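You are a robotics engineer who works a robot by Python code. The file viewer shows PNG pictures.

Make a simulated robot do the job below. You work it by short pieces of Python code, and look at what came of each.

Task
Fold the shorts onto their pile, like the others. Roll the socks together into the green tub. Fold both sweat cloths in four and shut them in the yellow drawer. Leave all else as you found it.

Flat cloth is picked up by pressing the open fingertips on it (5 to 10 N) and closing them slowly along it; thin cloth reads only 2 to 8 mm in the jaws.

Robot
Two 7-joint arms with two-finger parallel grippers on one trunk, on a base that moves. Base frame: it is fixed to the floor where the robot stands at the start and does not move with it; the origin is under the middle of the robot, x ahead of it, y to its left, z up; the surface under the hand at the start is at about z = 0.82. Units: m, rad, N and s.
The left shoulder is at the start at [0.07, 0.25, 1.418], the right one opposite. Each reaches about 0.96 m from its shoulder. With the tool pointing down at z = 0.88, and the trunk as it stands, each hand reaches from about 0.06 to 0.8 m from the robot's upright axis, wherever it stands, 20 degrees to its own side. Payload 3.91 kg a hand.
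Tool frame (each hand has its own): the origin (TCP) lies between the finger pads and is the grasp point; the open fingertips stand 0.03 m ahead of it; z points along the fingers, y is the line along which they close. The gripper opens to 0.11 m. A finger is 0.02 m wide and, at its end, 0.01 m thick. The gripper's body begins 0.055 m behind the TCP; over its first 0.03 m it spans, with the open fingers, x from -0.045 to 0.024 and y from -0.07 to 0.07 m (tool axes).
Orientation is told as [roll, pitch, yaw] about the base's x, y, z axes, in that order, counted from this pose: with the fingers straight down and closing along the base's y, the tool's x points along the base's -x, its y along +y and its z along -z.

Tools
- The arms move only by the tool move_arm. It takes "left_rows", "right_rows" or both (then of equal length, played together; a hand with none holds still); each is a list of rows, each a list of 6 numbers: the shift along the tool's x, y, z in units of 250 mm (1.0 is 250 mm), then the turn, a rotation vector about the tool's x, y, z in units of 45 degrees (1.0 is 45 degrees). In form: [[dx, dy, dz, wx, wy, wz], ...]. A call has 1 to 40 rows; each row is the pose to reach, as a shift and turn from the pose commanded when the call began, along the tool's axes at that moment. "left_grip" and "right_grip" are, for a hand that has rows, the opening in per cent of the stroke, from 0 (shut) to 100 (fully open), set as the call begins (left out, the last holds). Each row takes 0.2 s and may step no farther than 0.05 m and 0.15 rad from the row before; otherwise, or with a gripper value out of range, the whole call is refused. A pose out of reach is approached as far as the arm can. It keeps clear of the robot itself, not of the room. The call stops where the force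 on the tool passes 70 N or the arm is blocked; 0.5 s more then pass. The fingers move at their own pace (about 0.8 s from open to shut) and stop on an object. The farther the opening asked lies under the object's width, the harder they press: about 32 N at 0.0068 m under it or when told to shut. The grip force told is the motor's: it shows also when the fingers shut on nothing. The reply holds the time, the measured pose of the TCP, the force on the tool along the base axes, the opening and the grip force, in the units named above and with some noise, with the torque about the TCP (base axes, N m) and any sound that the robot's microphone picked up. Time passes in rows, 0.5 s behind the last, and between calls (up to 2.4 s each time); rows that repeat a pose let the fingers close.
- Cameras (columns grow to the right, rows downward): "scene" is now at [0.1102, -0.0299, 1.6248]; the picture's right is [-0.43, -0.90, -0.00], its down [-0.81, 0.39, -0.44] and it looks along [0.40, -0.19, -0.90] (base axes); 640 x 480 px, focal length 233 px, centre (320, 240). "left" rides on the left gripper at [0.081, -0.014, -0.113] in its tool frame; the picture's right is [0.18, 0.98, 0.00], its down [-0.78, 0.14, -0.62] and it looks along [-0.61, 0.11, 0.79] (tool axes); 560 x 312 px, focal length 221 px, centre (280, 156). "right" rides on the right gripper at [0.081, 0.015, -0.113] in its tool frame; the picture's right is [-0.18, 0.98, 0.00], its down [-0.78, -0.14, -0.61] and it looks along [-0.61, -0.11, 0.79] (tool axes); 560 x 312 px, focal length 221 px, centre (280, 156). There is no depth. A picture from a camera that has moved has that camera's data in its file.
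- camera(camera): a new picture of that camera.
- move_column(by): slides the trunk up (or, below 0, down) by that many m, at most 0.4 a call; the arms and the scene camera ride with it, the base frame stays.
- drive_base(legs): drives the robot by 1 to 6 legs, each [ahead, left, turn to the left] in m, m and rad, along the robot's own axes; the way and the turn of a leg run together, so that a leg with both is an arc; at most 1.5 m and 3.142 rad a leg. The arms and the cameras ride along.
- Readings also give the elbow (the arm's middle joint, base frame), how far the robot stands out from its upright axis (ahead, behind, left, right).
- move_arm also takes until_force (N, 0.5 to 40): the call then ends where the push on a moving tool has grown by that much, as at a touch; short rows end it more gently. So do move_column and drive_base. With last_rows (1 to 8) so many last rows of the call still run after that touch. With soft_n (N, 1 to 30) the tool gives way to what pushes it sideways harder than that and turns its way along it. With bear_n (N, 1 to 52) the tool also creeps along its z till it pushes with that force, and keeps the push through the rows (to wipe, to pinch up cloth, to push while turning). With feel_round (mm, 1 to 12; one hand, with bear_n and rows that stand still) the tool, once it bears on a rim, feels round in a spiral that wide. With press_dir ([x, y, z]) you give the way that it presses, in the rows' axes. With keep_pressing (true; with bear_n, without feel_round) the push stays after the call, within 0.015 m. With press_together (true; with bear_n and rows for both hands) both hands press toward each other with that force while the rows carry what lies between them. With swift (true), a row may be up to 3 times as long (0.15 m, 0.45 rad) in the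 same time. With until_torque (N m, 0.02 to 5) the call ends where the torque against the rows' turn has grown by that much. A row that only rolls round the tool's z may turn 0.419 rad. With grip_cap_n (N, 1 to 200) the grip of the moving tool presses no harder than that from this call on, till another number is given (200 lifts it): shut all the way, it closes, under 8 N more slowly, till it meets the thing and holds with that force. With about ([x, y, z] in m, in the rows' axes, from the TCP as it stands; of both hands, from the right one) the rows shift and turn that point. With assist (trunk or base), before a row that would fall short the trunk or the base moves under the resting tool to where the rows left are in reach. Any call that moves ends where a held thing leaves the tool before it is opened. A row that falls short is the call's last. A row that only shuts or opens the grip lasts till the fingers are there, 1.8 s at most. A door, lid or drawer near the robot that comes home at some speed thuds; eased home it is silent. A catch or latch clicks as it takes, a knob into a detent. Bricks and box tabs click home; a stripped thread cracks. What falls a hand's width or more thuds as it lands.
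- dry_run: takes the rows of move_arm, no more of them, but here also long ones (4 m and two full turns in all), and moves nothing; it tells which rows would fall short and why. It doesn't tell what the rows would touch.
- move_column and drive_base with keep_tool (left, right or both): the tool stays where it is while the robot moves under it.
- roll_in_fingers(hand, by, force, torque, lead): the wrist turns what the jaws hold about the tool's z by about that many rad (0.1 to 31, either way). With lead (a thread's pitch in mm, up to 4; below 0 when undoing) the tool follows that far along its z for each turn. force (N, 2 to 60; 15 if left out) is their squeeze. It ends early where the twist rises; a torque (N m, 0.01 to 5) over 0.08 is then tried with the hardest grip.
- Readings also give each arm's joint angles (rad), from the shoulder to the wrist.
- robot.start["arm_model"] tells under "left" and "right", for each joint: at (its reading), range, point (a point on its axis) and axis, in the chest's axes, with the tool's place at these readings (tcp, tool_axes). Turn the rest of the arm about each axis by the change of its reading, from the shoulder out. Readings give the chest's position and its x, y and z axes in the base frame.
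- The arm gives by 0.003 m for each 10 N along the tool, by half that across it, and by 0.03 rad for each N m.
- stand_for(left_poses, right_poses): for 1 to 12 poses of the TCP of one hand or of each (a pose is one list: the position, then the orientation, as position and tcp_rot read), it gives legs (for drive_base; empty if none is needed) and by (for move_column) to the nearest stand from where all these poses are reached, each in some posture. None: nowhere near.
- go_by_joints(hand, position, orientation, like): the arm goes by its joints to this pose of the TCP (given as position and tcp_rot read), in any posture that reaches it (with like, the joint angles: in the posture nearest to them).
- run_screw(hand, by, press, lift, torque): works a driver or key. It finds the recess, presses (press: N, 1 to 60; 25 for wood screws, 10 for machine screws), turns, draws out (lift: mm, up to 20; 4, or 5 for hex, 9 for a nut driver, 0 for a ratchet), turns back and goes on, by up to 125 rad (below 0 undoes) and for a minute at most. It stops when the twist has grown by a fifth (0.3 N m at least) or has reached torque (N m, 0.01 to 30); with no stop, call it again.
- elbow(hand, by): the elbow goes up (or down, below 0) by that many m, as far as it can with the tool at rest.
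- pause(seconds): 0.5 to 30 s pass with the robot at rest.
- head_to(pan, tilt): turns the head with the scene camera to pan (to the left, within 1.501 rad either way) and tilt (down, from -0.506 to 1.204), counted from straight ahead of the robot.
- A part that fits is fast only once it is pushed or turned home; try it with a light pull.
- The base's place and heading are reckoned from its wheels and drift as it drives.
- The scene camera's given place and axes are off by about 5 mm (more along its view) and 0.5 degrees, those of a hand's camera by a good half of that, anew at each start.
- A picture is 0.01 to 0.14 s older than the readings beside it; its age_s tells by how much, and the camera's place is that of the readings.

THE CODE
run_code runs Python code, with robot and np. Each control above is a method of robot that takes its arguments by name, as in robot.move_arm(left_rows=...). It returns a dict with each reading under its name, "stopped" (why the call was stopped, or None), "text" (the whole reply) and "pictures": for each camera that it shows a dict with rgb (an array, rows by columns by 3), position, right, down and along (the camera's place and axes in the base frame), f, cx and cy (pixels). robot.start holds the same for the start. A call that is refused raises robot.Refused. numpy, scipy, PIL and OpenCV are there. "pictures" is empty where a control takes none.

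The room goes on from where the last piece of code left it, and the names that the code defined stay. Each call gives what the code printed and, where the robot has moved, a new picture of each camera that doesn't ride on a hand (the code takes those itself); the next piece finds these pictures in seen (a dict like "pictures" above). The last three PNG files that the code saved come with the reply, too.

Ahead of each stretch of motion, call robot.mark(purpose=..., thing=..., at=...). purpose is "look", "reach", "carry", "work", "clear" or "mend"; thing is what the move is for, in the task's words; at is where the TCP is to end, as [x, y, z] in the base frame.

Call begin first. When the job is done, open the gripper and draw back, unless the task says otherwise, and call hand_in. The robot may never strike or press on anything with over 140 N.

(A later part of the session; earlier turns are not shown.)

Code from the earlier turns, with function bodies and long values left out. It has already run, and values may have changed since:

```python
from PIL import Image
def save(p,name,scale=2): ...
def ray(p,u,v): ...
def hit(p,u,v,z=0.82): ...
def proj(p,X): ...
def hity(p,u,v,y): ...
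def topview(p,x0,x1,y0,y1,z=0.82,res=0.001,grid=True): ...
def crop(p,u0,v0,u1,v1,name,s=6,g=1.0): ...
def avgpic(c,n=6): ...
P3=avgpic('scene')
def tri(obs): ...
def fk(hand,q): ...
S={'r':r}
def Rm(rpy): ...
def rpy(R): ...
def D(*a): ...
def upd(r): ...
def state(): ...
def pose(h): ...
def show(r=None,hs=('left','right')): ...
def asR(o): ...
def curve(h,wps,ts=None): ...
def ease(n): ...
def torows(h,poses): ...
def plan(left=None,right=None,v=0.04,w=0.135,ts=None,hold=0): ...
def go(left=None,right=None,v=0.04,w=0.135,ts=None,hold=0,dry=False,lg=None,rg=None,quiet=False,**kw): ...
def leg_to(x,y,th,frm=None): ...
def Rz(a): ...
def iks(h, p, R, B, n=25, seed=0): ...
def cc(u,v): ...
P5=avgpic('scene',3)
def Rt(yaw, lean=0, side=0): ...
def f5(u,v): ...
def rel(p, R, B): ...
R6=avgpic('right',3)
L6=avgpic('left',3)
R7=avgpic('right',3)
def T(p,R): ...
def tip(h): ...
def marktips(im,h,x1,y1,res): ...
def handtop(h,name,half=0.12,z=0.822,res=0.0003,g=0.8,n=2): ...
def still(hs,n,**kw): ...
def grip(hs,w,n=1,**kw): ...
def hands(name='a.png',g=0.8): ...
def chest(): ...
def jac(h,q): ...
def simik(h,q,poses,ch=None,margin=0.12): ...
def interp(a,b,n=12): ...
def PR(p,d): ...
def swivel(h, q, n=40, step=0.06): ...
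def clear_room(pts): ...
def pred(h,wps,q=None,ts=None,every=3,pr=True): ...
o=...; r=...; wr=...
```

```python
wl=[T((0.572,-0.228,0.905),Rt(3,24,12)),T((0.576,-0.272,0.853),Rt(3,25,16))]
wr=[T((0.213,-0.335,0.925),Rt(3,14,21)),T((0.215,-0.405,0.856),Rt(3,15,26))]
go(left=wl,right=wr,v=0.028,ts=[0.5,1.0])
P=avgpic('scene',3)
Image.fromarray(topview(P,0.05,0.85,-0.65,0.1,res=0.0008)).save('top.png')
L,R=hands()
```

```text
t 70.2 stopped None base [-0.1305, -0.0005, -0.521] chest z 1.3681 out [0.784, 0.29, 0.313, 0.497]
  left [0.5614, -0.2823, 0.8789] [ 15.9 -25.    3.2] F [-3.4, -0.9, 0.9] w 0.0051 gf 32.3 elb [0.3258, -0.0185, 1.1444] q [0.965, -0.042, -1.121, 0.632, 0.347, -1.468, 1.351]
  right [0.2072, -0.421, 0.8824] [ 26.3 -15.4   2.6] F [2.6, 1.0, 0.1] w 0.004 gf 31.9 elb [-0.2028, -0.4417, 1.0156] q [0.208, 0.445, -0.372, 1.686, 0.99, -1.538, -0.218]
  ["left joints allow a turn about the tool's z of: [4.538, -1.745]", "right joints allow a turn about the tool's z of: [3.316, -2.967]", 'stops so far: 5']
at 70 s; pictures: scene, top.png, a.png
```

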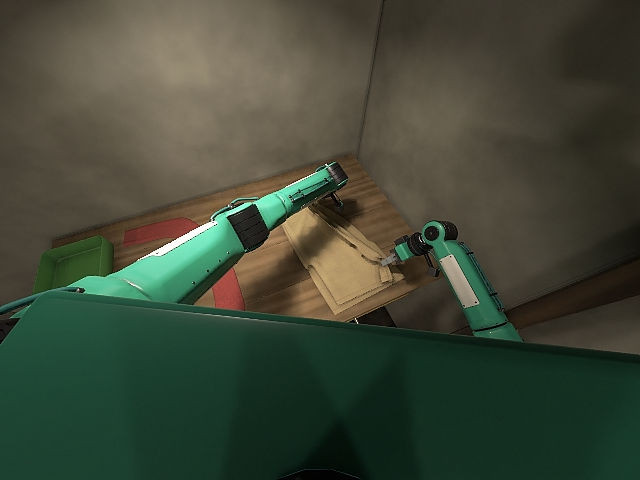

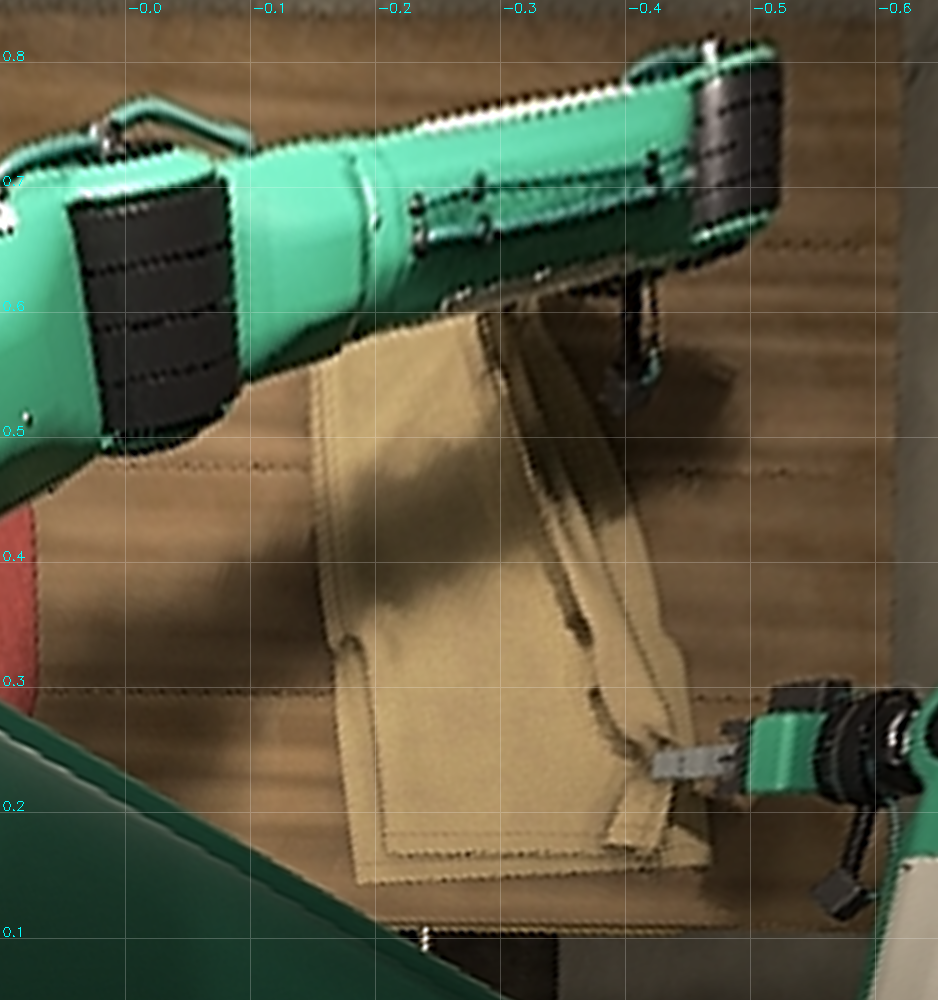

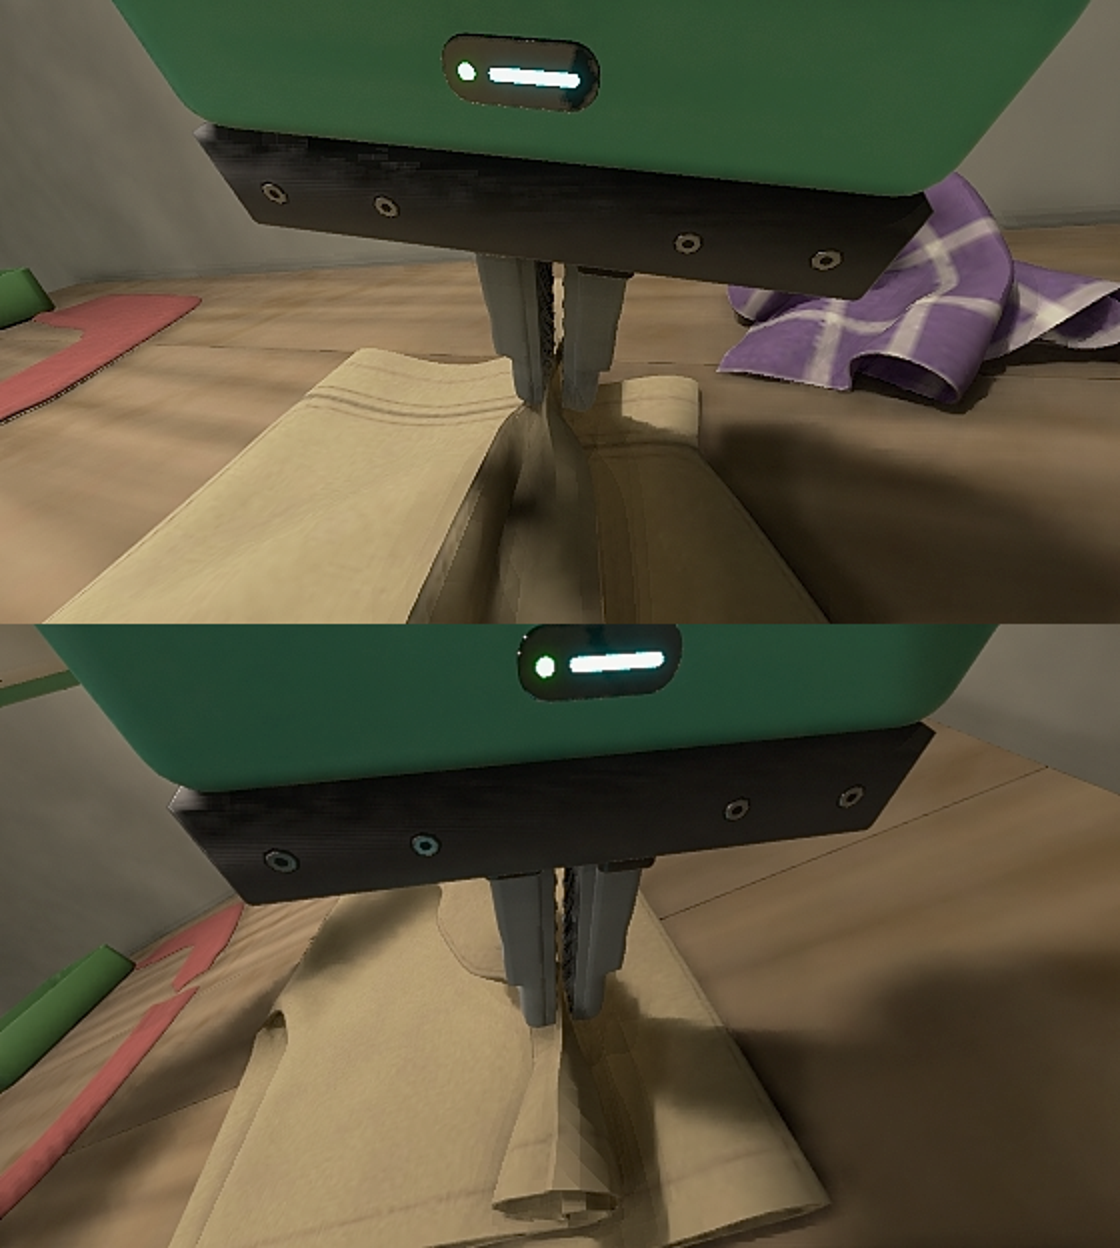

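```python
robot.mark(purpose="clear",thing="the shorts",at=[0.52,-0.25,0.95])
r=grip(('left','right'),0.04,n=2)
go(left=[T((0.56,-0.275,0.885),Rt(3,24,12)),T((0.53,-0.22,0.93),Rt(0,18,0))],right=[T((0.215,-0.415,0.885),Rt(3,15,24)),T((0.23,-0.41,0.92),Rt(0,15,10))],v=0.03,ts=[0.4,1])
P=avgpic('scene',3)
Image.fromarray(topview(P,0.05,0.85,-0.65,0.1,res=0.0008)).save('top.png')
L,R=hands()
```

```text
t 74.7 stopped None base [-0.1305, -0.0005, -0.521] chest z 1.3666 out [0.709, 0.29, 0.453, 0.498]
  left [0.5231, -0.219, 0.9597] [  0.2 -18.   -0.2] F [0.1, -0.3, -0.6] w 0.0401 gf 0.2 elb [0.3597, 0.1384, 1.1162] q [0.819, 0.339, -0.981, 1.41, 0.522, -1.607, 1.311]
  right [0.2244, -0.4131, 0.9471] [ 10.4 -14.8   0.2] F [-0.1, -0.1, -0.6] w 0.0405 gf 0.0 elb [-0.1824, -0.4557, 1.0242] q [0.271, 0.452, -0.456, 1.904, 0.721, -1.639, 0.063]
  ["left joints allow a turn about the tool's z of: [4.712, -2.269]", "right joints allow a turn about the tool's z of: [2.443, -3.491]", 'stops so far: 5']
at 75 s; pictures: scene, top.png, a.png
```

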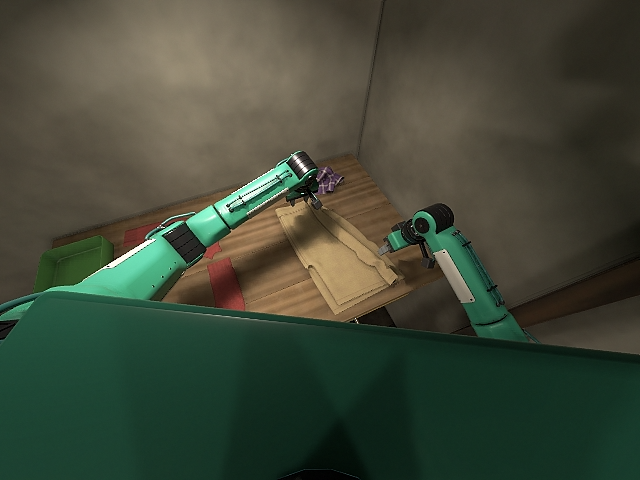

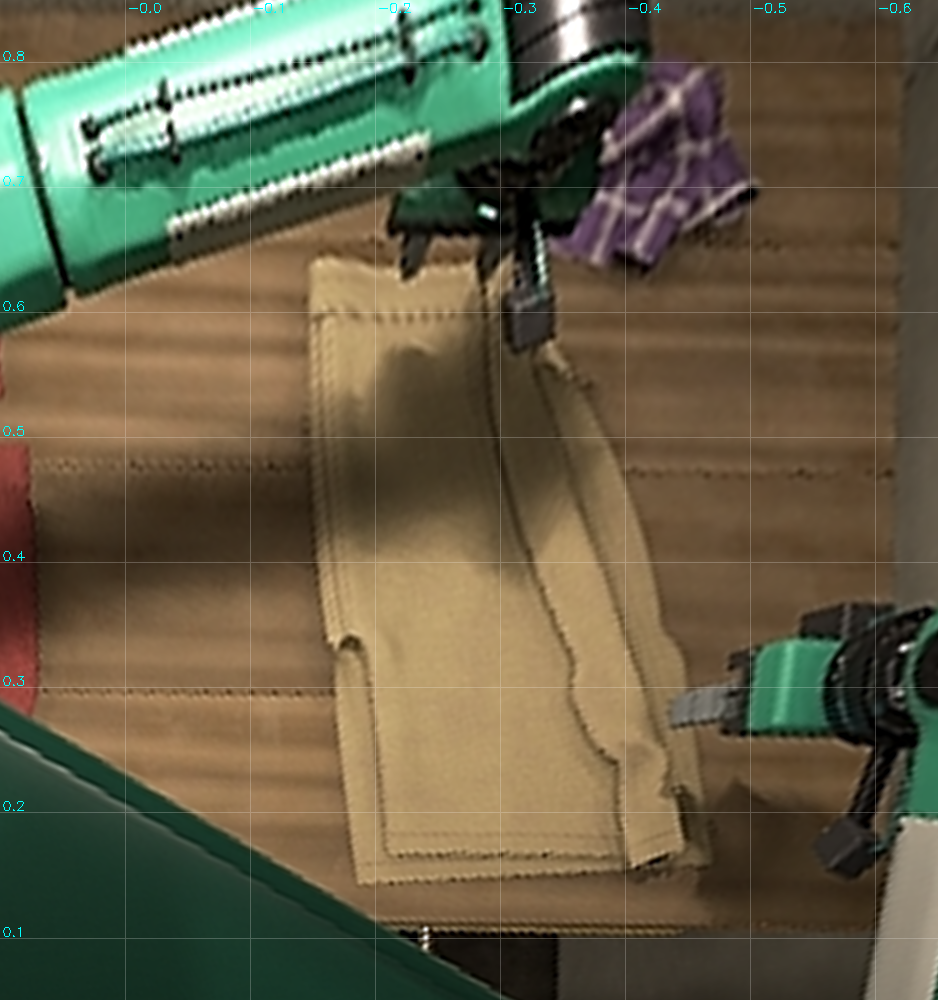

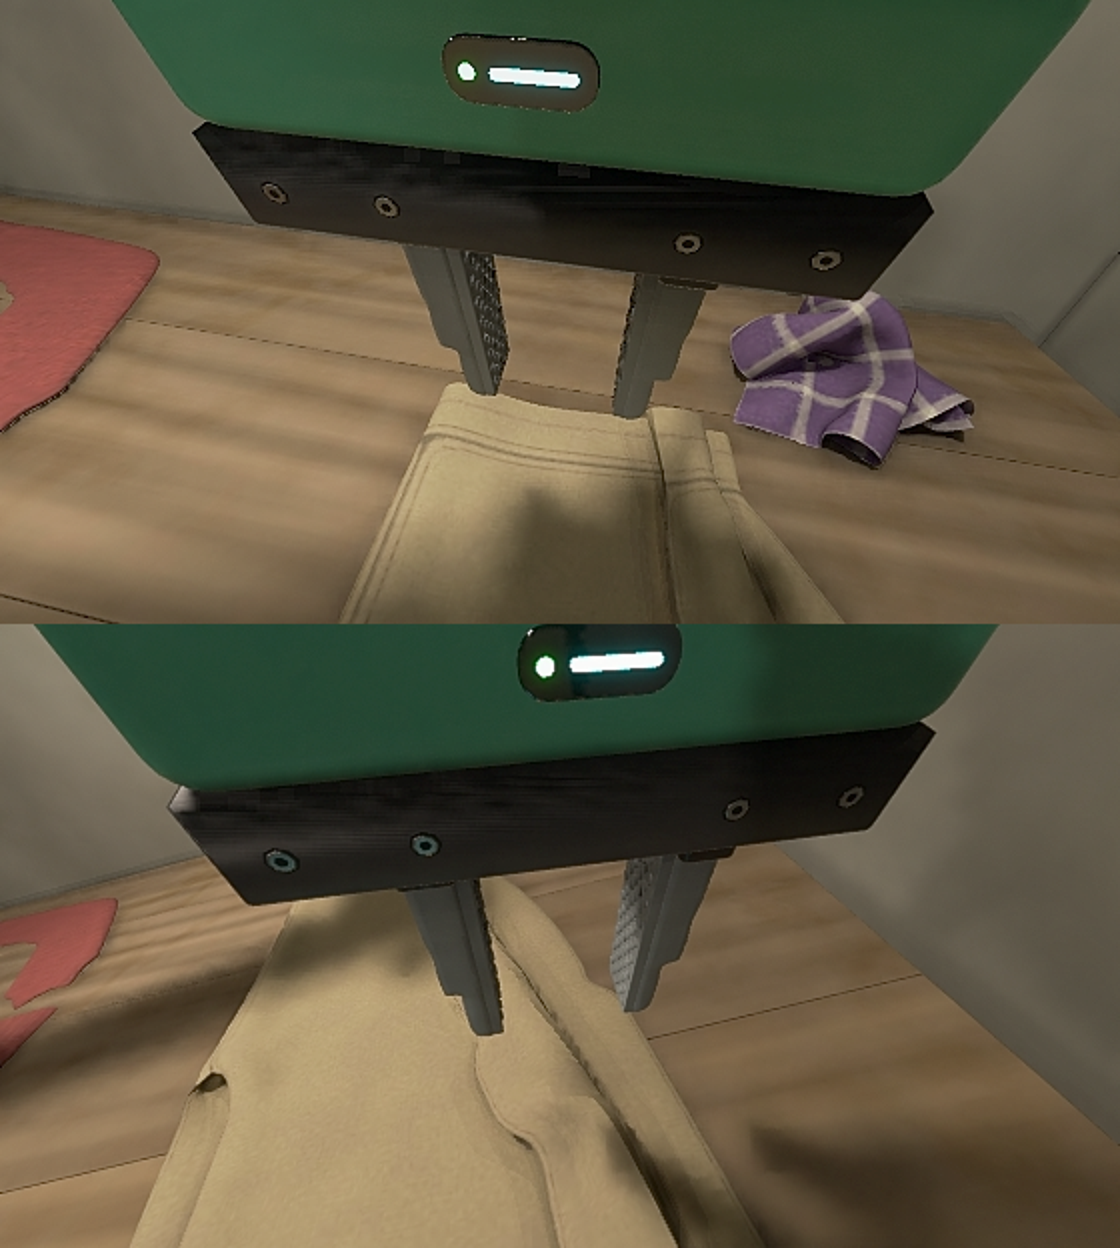

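```python
L10=avgpic('left',6);R10=avgpic('right',6);P10=avgpic('scene',6)
def cropf(p,u0,v0,u1,v1,name,s=5,g=0.9):
    # crop of the upright (turned) hand picture
    a=p['rgb'][::-1,::-1][v0:v1,u0:u1].astype(float); a=255*(a/255)**g
    im=Image.fromarray(a.astype(np.uint8)); im.resize((im.width*s,im.height*s),Image.BICUBIC).save(name)
cropf(L10,190,170,440,312,'a.png');cropf(R10,180,110,400,312,'b.png')
crop(P10,270,195,410,320,'c.png',8)
```

```text
at 75 s; pictures: a.png, b.png, c.png
```

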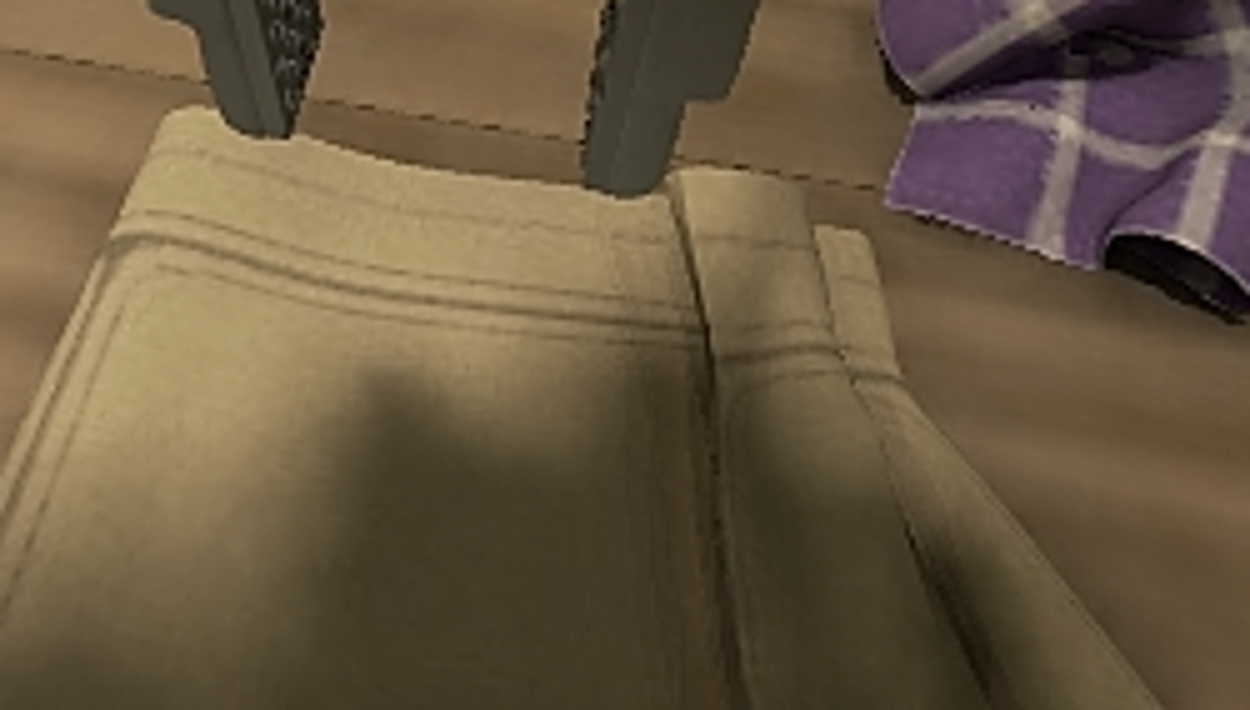

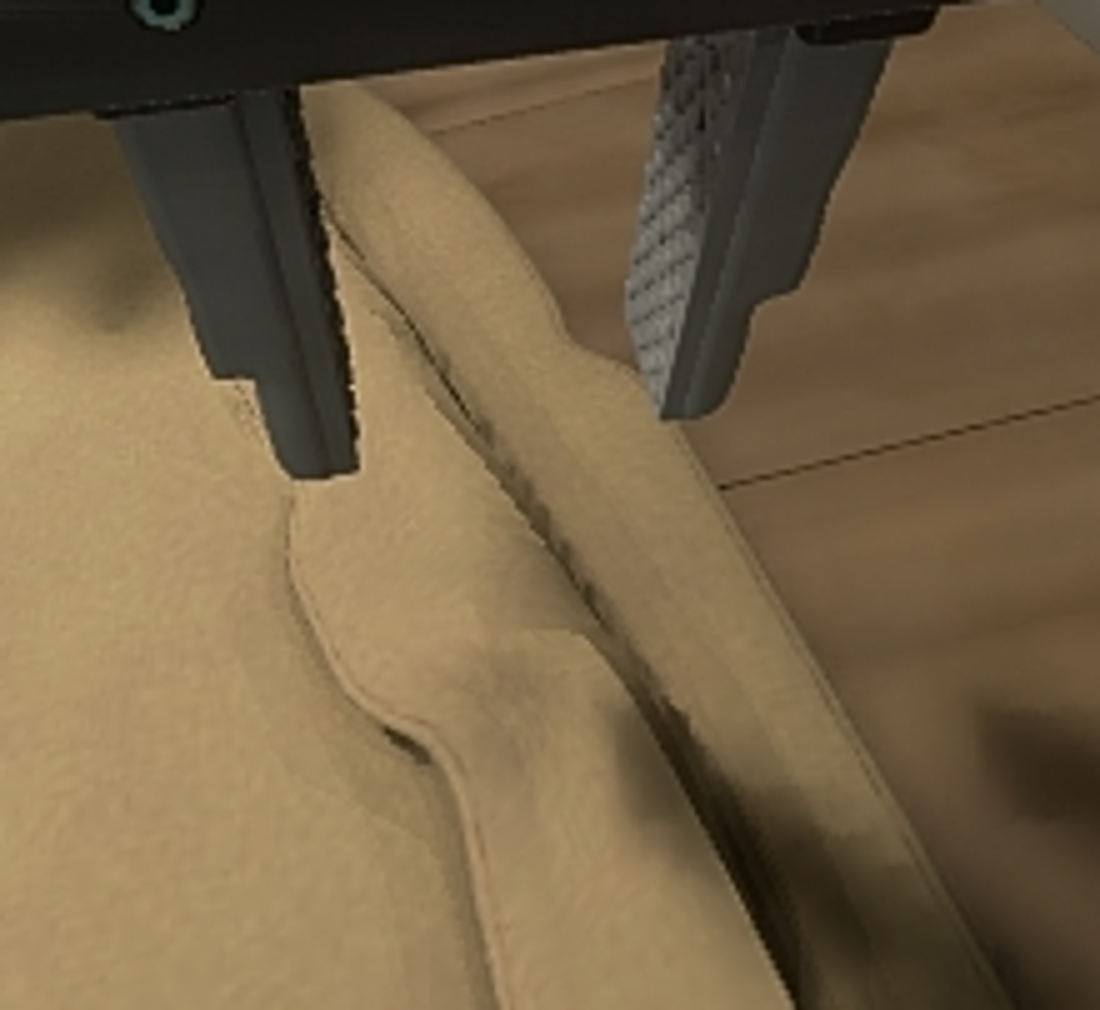

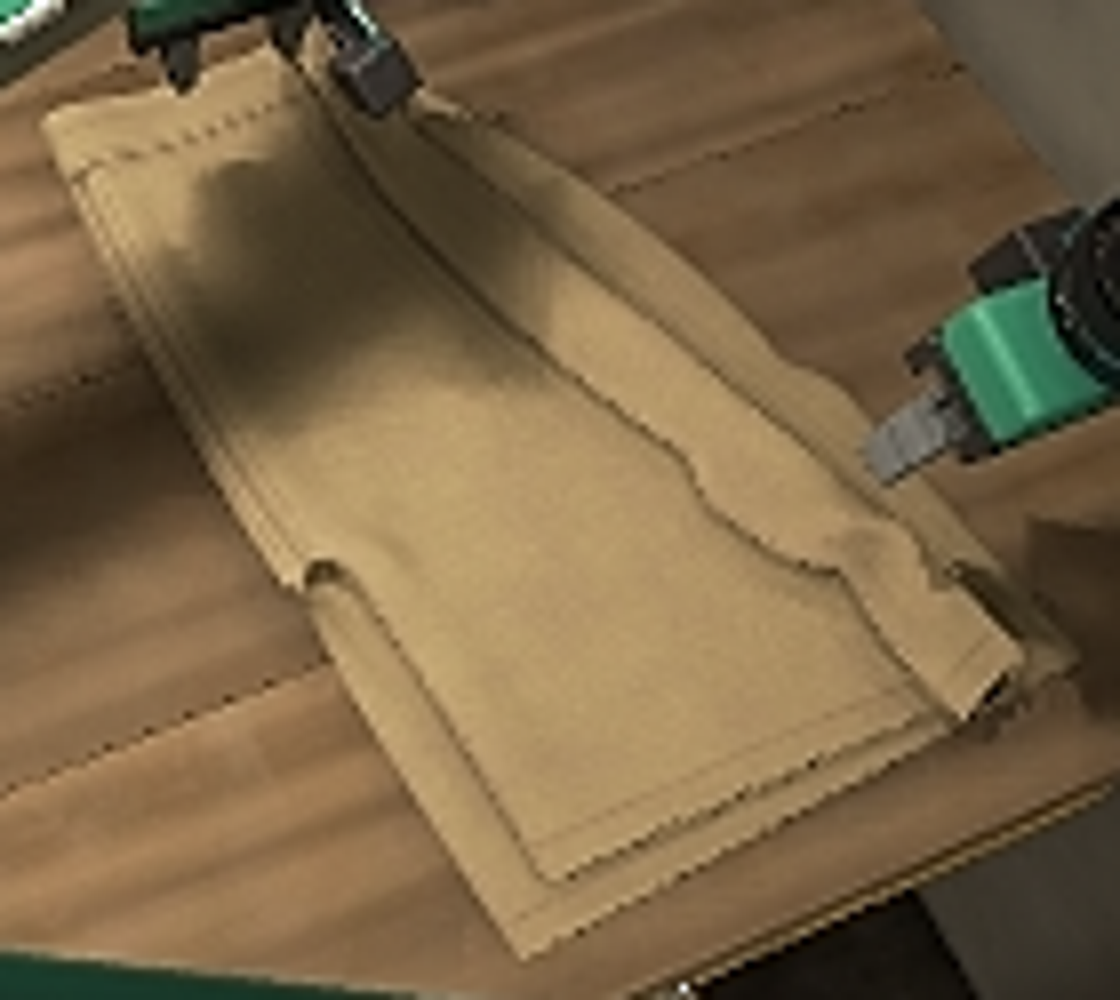

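```python
def vch(B,z): return (np.array([B[0],B[1],z]),Rz(B[2]))
def predv(h,q,poses,ch,pr=True,n=6):
    path=[]
    for a,b in zip(poses[:-1],poses[1:]): path+=interp(a,b,n+1)
    o=simik(h,q,path,ch)
    if pr:
        for i in range(n-1,len(o),n):
            seg=o[i-n+1:i+1]
            print('  ',h,path[i][0].round(3),'q',o[i][0].round(2),'elb',o[i][1][3].round(2),'mingap %.3f err %.3f %.3f'%(min(clear_room(a[1]) for a in seg),max(a[2] for a in seg),max(a[3] for a in seg)))
    return o
B2=(-0.10,0.0,np.radians(-45))
Rk=Rt(-78)
dirk=np.array([np.cos(np.radians(-78)),np.sin(np.radians(-78)),0])
aL=np.array([0.485,-0.25,0.829]);aR=np.array([0.255,-0.325,0.829])
up=np.array([0,0,1.])
hl=rel(*T(aL+0.075*up,Rk),B2);hr=rel(*T(aR+0.075*up,Rk),B2)
oL=pred('left',[hl],every=4);oR=pred('right',[hr],every=4)
ch=vch(B2,1.327)
predv('left',oL[-1][0],[T(aL+0.035*up,Rk),T(aL,Rk),T(aL+0.18*dirk,Rk),T((0.40,-0.3,0.9),Rt(-87)),T((0.37,-0.185,0.83),Rt(-87))],ch);
predv('right',oR[-1][0],[T(aR+0.035*up,Rk),T(aR,Rk),T(aR+0.18*dirk,Rk),T((0.33,-0.46,0.9),Rt(-87)),T((0.385,-0.41,0.83),Rt(-87))],ch);
```

```text
left [ 0.522 -0.212  0.958] q [ 0.82  0.36 -0.99  1.43  0.55 -1.6   1.25] elb [0.37 0.15 1.11] gap 0.370 err 0.000 0.000
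   left [ 0.511 -0.152  0.946] q [ 0.8   0.53 -1.02  1.54  0.78 -1.54  0.75] elb [0.38 0.21 1.13] gap 0.436 err 0.000 0.000
   left [ 0.501 -0.095  0.935] q [ 0.8   0.66 -1.07  1.58  0.98 -1.53  0.25] elb [0.38 0.26 1.15] gap 0.487 err 0.000 0.000
   left [ 0.5   -0.089  0.934] q [ 0.81  0.67 -1.08  1.58  0.99 -1.54  0.2 ] elb [0.38 0.26 1.15] gap 0.491 err 0.000 0.000
   right [ 0.229 -0.402  0.946] q [ 0.27  0.42 -0.47  1.9   0.68 -1.66  0.14] elb [-0.17 -0.45  1.02] gap 0.072 err 0.000 0.000
   right [ 0.262 -0.314  0.94 ] q [ 0.29  0.15 -0.57  1.85  0.34 -1.85  0.7 ] elb [-0.11 -0.36  0.99] gap 0.153 err 0.000 0.000
   right [ 0.294 -0.23   0.935] q [ 0.34 -0.05 -0.68  1.69  0.19 -1.96  1.25] elb [-0.05 -0.3   1.  ] gap 0.216 err 0.000 0.000
   right [ 0.297 -0.221  0.934] q [ 0.37 -0.05 -0.71  1.66  0.22 -1.97  1.35] elb [-0.04 -0.3   1.  ] gap 0.212 err 0.000 0.000
   left [ 0.485 -0.25   0.859] q [ 0.78  0.63 -1.1   1.49  0.96 -1.47  0.17] elb [0.45 0.12 1.1 ] mingap 0.330 err 0.000 0.000
   left [ 0.522 -0.426  0.859] q [ 1.03  0.15 -1.12  0.7   0.96 -1.38 -0.09] elb [ 0.4  -0.09  1.13] mingap 0.154 err 0.000 0.000
   left [ 0.4  -0.3   0.93] q [ 0.86  0.53 -1.13  1.66  0.98 -1.65  0.24] elb [0.45 0.07 1.1 ] mingap 0.175 err 0.000 0.000
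   left [ 0.37  -0.185  0.86 ] q [ 0.65  0.74 -1.17  1.89  0.88 -1.5   0.3 ] elb [0.44 0.18 1.09] mingap 0.299 err 0.000 0.000
   right [ 0.255 -0.325  0.859] q [ 0.39  0.02 -0.79  1.6   0.3  -1.86  1.41] elb [-0.11 -0.34  0.96] mingap 0.177 err 0.000 0.000
   right [ 0.292 -0.501  0.859] q [ 0.63  0.08 -0.65  1.23  0.43 -1.71  1.15] elb [-0.07 -0.42  1.02] mingap 0.079 err 0.000 0.000
   right [ 0.33 -0.46  0.93] q [ 0.69 -0.02 -0.62  1.29  0.39 -1.86  1.37] elb [-0.02 -0.4   1.03] mingap 0.086 err 0.000 0.000
   right [ 0.385 -0.41   0.86 ] q [ 0.71 -0.17 -0.69  0.98  0.33 -1.64  1.39] elb [ 0.02 -0.36  1.04] mingap 0.128 err 0.000 0.000
at 75 s; pictures: none, as the robot has not moved
```

```python
robot.mark(purpose="mend",thing="the shorts' turned-back edge",at=list(aL+0.03*up))
r=go(left=[hl],right=[hr],lg=0.11,rg=0.11)
r=upd(robot.drive_base(legs=[leg_to(*B2)]));show()
r=upd(robot.move_column(by=-0.04));show()
P=avgpic('scene',3)
Image.fromarray(topview(P,0.05,0.85,-0.65,0.1,res=0.0008,z=0.83)).save('top.png')
handtop('left','a.png',half=0.16,z=0.83,res=0.0004);handtop('right','b.png',half=0.16,z=0.83,res=0.0004);
```

```text
t 77.9 stopped None base [-0.1305, -0.0005, -0.521] chest z 1.3665 out [0.644, 0.29, 0.573, 0.316]
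  left [0.4982, -0.0874, 0.9327] [  0.1  -0.2 -63.1] F [-0.2, -0.5, -0.6] w 0.1099 gf 0.1 elb [0.3777, 0.2636, 1.1445] q [0.798, 0.674, -1.073, 1.587, 0.99, -1.532, 0.195]
  right [0.2963, -0.2223, 0.9343] [ -0.2  -0.4 -62.8] F [-0.3, 0.7, -0.3] w 0.1102 gf 0.1 elb [-0.0509, -0.2603, 0.9915] q [0.288, -0.143, -0.604, 1.672, 0.045, -1.986, 1.206]
  ["left joints allow a turn about the tool's z of: [3.316, -3.665]", "right joints allow a turn about the tool's z of: [0.0, -5.061]", 'stops so far: 5']
t 80.3 stopped None base [-0.0998, -0.0056, -0.783] chest z 1.3693 out [0.644, 0.289, 0.574, 0.327]
  left [0.4862, -0.2473, 0.9334] [ -0.1  -0.1 -77.9] F [-0.3, 0.8, 0.2] w 0.1099 gf 0.0 elb [0.4595, 0.1389, 1.15] q [0.782, 0.707, -1.065, 1.63, 0.991, -1.524, 0.204]
  right [0.2553, -0.3251, 0.935] [  0.   -0.3 -77.5] F [0.1, -0.6, -0.6] w 0.1102 gf 0.1 elb [-0.0914, -0.2784, 0.9942] q [0.295, -0.126, -0.651, 1.695, 0.07, -1.995, 1.257]
  ['stops so far: 5']
t 81.5 stopped None base [-0.0998, -0.0057, -0.783] chest z 1.3291 out [0.643, 0.29, 0.573, 0.327]
  left [0.4853, -0.2478, 0.8941] [  0.1  -0.1 -77.9] F [-0.8, -0.1, 0.4] w 0.1099 gf 0.1 elb [0.4618, 0.1406, 1.1136] q [0.782, 0.705, -1.065, 1.632, 0.991, -1.525, 0.206]
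  right [0.2545, -0.3253, 0.8968] [  0.1  -0.3 -77.6] F [0.3, -0.2, -0.5] w 0.1102 gf 0.1 elb [-0.0923, -0.2772, 0.9538] q [0.295, -0.124, -0.649, 1.695, 0.07, -1.995, 1.255]
  ['stops so far: 5']
at 81 s; pictures: scene, top.png, a.png, b.png
```

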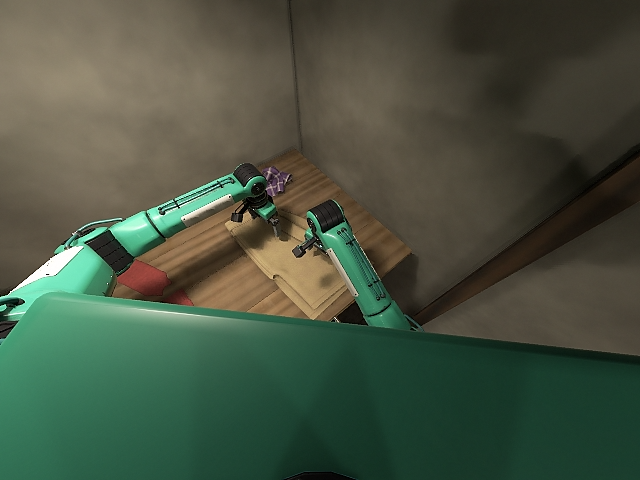

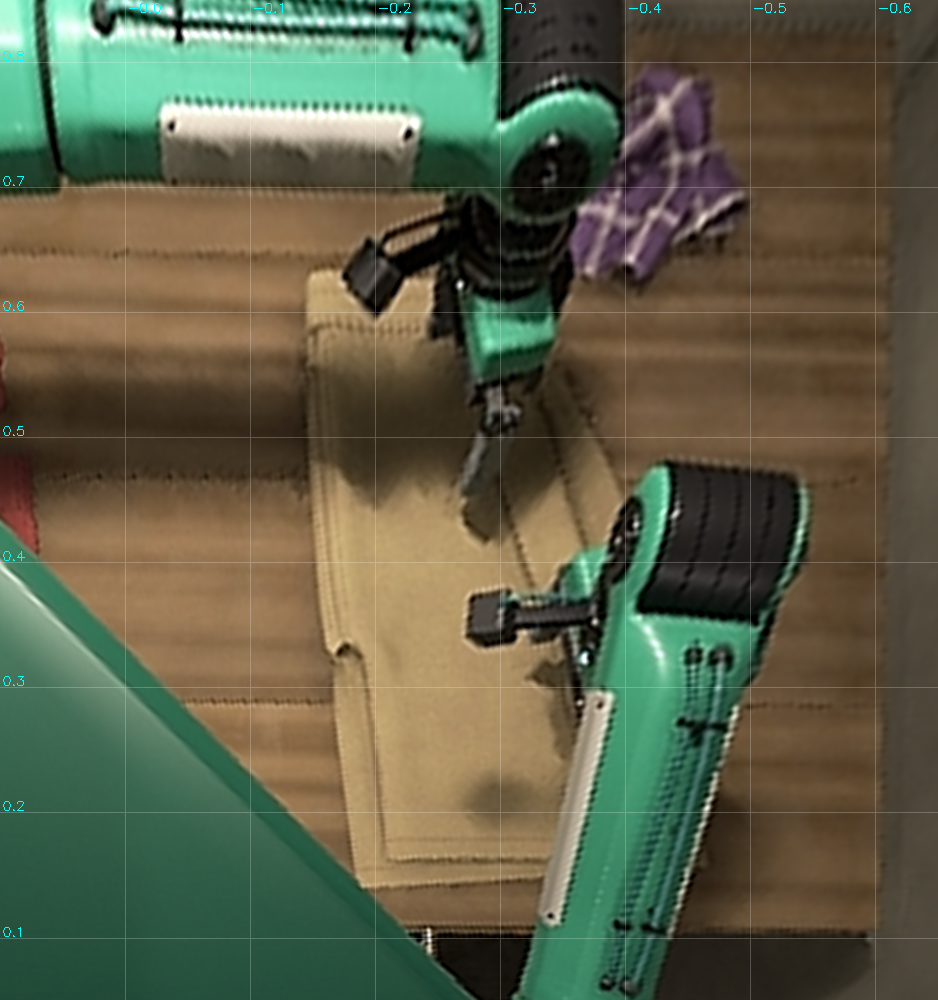

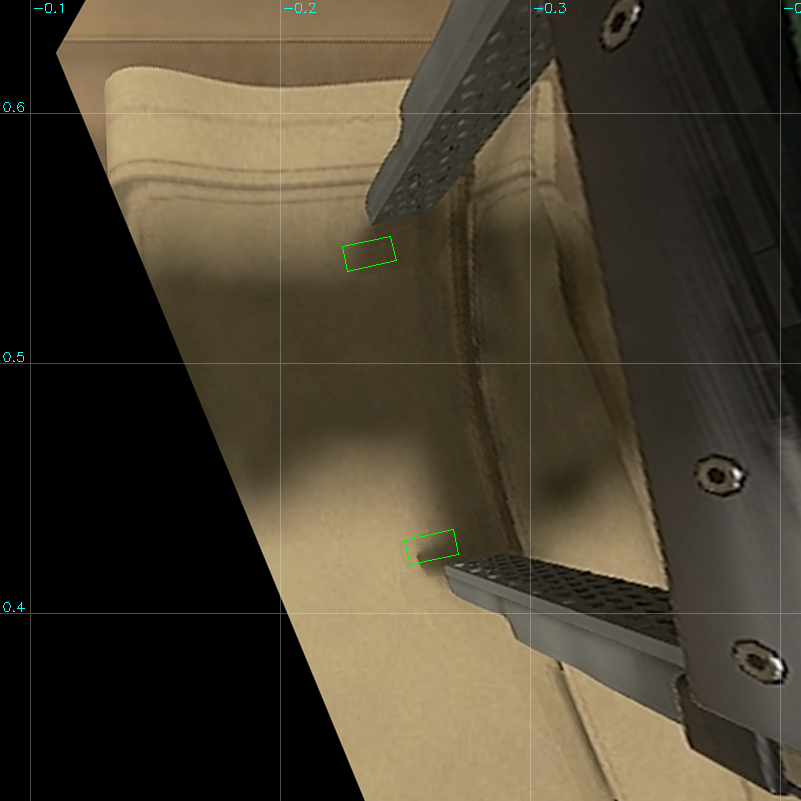

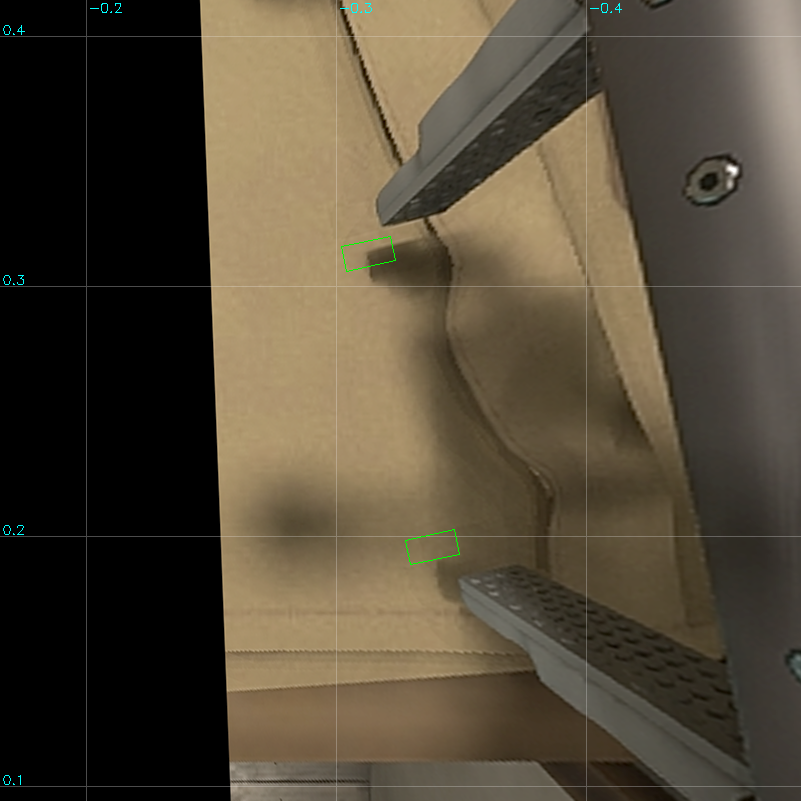

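```python
aL=np.array([0.487,-0.252,0.829]);aR=np.array([0.253,-0.328,0.829])
r=go(left=[T(aL,Rk)],right=[T(aR,Rk)],v=0.015,hold=2)
print(tip('left'),tip('right'))
robot.mark(purpose="mend",thing="the shorts' turned-back edge",at=list(aL+0.075*dirk+0.03*up))
if max(r['left_wrist_force'][2],r['right_wrist_force'][2])<0.8:
    r=go(left=[T(aL+0.075*dirk,Rk)],right=[T(aR+0.075*dirk,Rk)],v=0.015)
    print(tip('left'),tip('right'))
L,R=hands()
```

```text
t 83.5 stopped None base [-0.0999, -0.0057, -0.783] chest z 1.3291 out [0.648, 0.29, 0.563, 0.326]
  left [0.4869, -0.2514, 0.8589] [  0.1  -0.1 -77.9] F [-0.1, 0.3, -0.4] w 0.1099 gf 0.0 elb [0.4525, 0.1335, 1.0992] q [0.754, 0.672, -1.08, 1.552, 0.958, -1.464, 0.175]
  right [0.2557, -0.3288, 0.8568] [  0.   -0.1 -78.2] F [-0.2, 0.2, 0.8] w 0.1102 gf 0.1 elb [-0.1039, -0.2716, 0.9505] q [0.269, -0.113, -0.648, 1.623, 0.059, -1.897, 1.251]
  ["left joints allow a turn about the tool's z of: [3.316, -3.665]", "right joints allow a turn about the tool's z of: [0.175, -5.061]", 'stops so far: 5']
[ 0.4869 -0.2515  0.8289] [ 0.2557 -0.3289  0.8268]
at 84 s; pictures: scene, a.png
```

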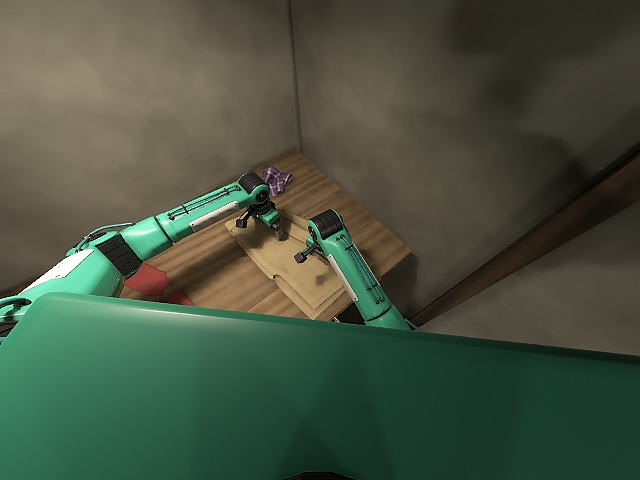

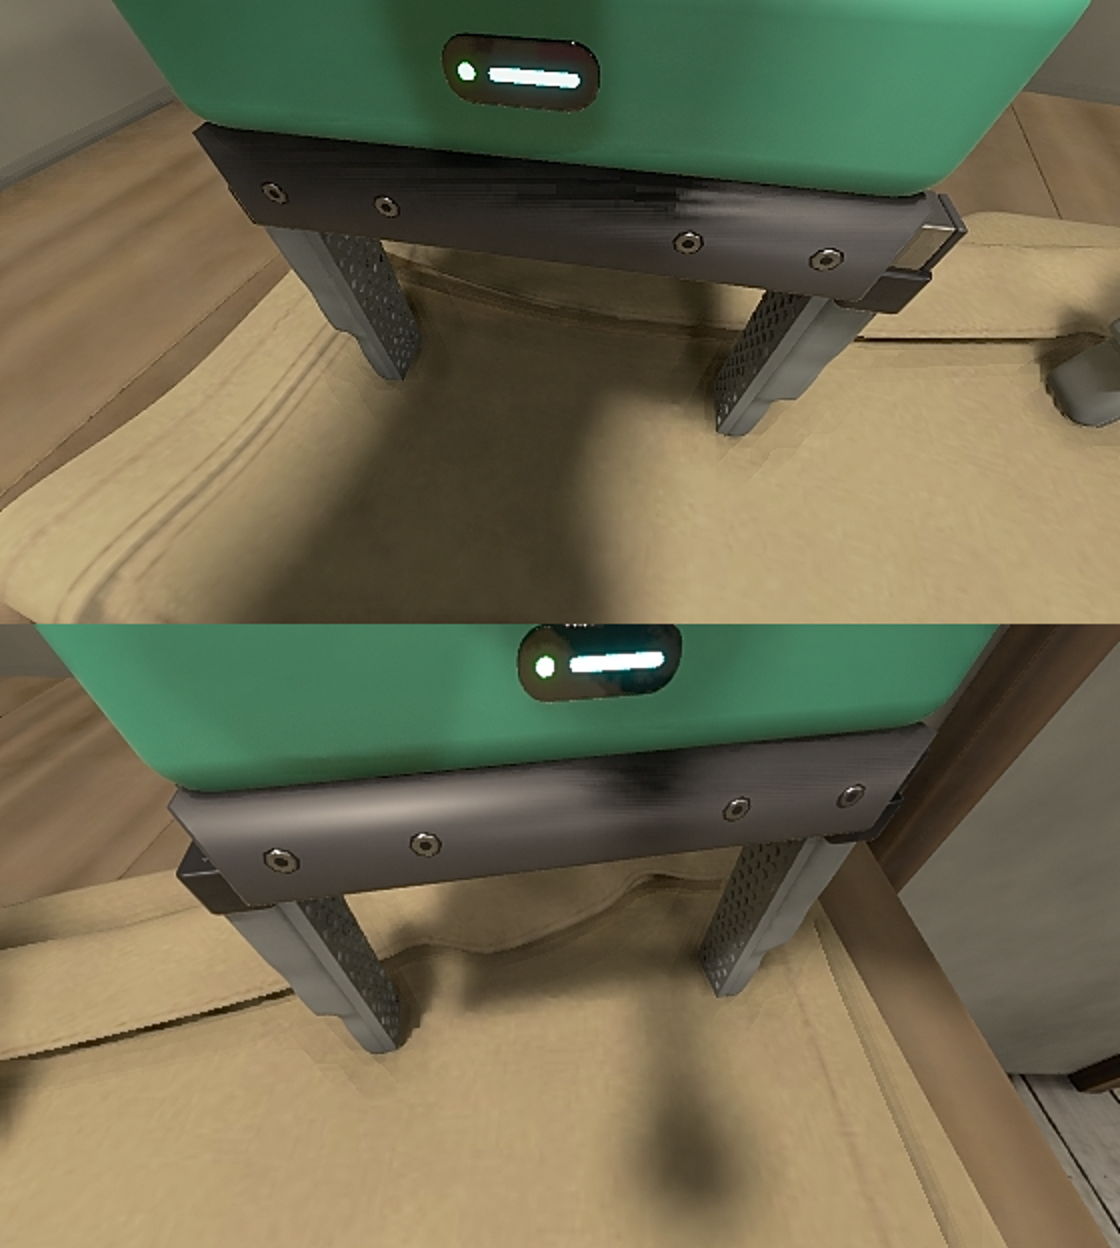

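```python
aR=np.array([0.255,-0.329,0.8292])
r=go(left=[T(aL+0.015*dirk,Rk),T(aL+0.08*dirk,Rk)],right=[T(aR+0.015*dirk,Rk),T(aR+0.08*dirk,Rk)],v=0.015)
print(tip('left'),tip('right'))
L,R=hands()
```

```text
t 85.3 stopped None base [-0.0999, -0.0056, -0.783] chest z 1.3297 out [0.715, 0.289, 0.499, 0.325]
  left [0.5036, -0.3297, 0.859] [  0.    0.1 -77.8] F [0.3, -0.2, 0.3] w 0.1099 gf 0.1 elb [0.4423, 0.0526, 1.0972] q [0.855, 0.487, -1.087, 1.295, 0.948, -1.473, 0.103]
  right [0.2713, -0.4059, 0.8604] [  0.1   0.1 -78. ] F [0.0, 0.3, -0.4] w 0.1102 gf 0.0 elb [-0.0873, -0.3139, 0.966] q [0.377, -0.075, -0.548, 1.518, 0.127, -1.869, 1.155]
  ["left joints allow a turn about the tool's z of: [3.142, -3.665]", "right joints allow a turn about the tool's z of: [0.349, -4.887]", 'stops so far: 5']
[ 0.5036 -0.3297  0.829 ] [ 0.2713 -0.4058  0.8304]
at 85 s; pictures: scene, a.png
```

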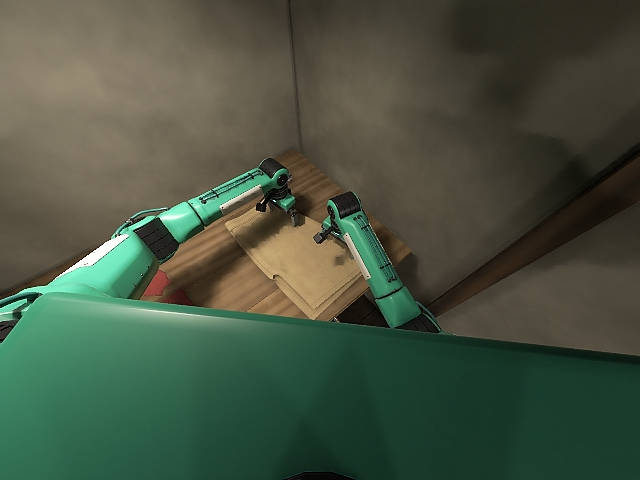

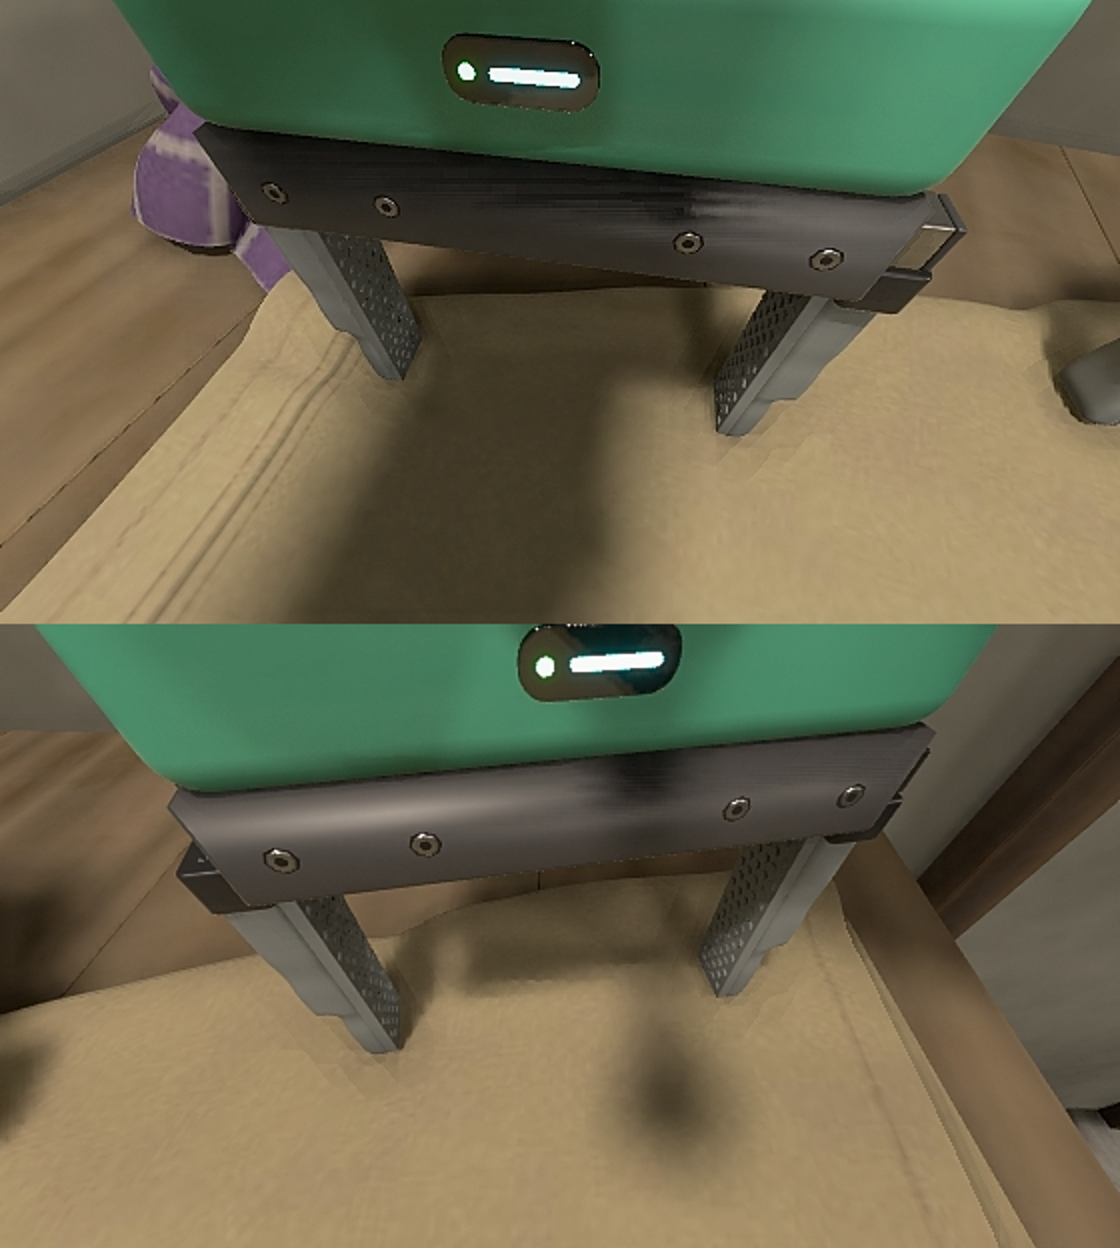

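```python
# pile corners
print('waist right', tri([(P3,248.5,227),(L6,1002/2,246/2)]), tri([(P3,248.5,227),(P5,494,294)]))
print('near right top', tri([(P3,258,278),(R6,990/2,238/2)]),tri([(R7,1103/2,298/2),(R6,990/2,238/2)]))
print('leg corner', tri([(P3,272,241),(L6,1067/2,78/2)]),tri([(P3,267.5,239),(L6,1056/2,112/2)]))
for z in (0.84,0.85):
    print(z,[hit(P3,*a,z)[:2] for a in [(208,227),(248.5,227),(191.5,277.5),(258,278)]])
gL=T((0.365,-0.192,0.826),Rt(-86));
B3=(-0.05,0.0,np.radians(35))
for yawR in (-86,94):
    print('yawR',yawR)
    gR=T((0.378,-0.395,0.826),Rt(yawR))
    mid=T((0.33,-0.41,0.88),Rt((yawR-78)/2))
    oR=predv('right',S['r']['right_joint angles'],[pose('right'),mid,gR,T((0.378,-0.395,0.93),Rt(yawR))],chest(),n=10)
oL=predv('left',S['r']['left_joint angles'],[pose('left'),T((0.43,-0.26,0.88),Rt(-82)),gL,T((0.365,-0.192,0.93),Rt(-86))],chest())
```

```text
waist right (array([0.3959, 0.4742, 0.8576]), [array([1. , 1.5]), array([-0.1,  5. ])]) (array([0.5995, 0.5765, 0.6075]), [array([0.3, 0.9]), array([ 1. , -0.6])])
near right top (array([0.1281, 0.3899, 0.8645]), [array([0.5, 2.4]), array([-1. ,  6.3])]) (array([0.1275, 0.4152, 0.8369]), [array([ 1. , -0.7]), array([-1. ,  0.9])])
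leg corner (array([0.3206, 0.357 , 0.8563]), [array([0.8, 0.8]), array([0.1, 4.4])]) (array([0.3315, 0.3783, 0.8553]), [array([0.9, 1. ]), array([0.1, 4.7])])
0.84 [array([0.4196, 0.681 ]), array([0.4189, 0.4873]), array([0.1536, 0.6747]), array([0.1506, 0.4007])]
0.85 [array([0.4115, 0.6748]), array([0.4109, 0.4834]), array([0.1486, 0.6686]), array([0.1456, 0.3978])]
yawR -86
   right [ 0.33 -0.41  0.91] q [ 0.54 -0.16 -0.54  1.38  0.14 -1.91  1.25] elb [-0.02 -0.34  1.  ] mingap 0.170 err 0.000 0.000
   right [ 0.378 -0.395  0.856] q [ 0.59 -0.25 -0.55  1.08  0.11 -1.71  1.32] elb [ 0.02 -0.33  1.02] mingap 0.171 err 0.000 0.000
   right [ 0.378 -0.395  0.96 ] q [ 0.67 -0.24 -0.56  1.27  0.17 -1.94  1.37] elb [ 0.03 -0.34  1.03] mingap 0.185 err 0.000 0.000
yawR 94
   right [ 0.33 -0.41  0.91] q [ 0.7   0.03 -0.87  1.38  0.54 -1.82 -0.06] elb [-0.03 -0.43  1.03] mingap 0.088 err 0.000 0.000
   right [ 0.378 -0.395  0.856] q [ 0.88 -0.   -1.19  1.08  0.79 -1.53 -1.45] elb [ 0.01 -0.45  1.08] mingap 0.075 err 0.000 0.000
   right [ 0.378 -0.395  0.96 ] q [ 0.97  0.03 -1.13  1.27  0.86 -1.73 -1.38] elb [ 0.02 -0.48  1.11] mingap 0.065 err 0.000 0.000
   left [ 0.43 -0.26  0.91] q [ 0.78  0.66 -1.08  1.74  0.96 -1.59  0.26] elb [0.46 0.11 1.1 ] mingap 0.262 err 0.000 0.000
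   left [ 0.365 -0.192  0.856] q [ 0.61  0.75 -1.15  1.92  0.85 -1.5   0.32] elb [0.44 0.17 1.09] mingap 0.331 err 0.000 0.000
   left [ 0.365 -0.192  0.96 ] q [ 0.72  0.8  -1.07  2.09  1.   -1.69  0.39] elb [0.46 0.16 1.12] mingap 0.388 err 0.000 0.000
at 85 s; pictures: none, as the robot has not moved
```

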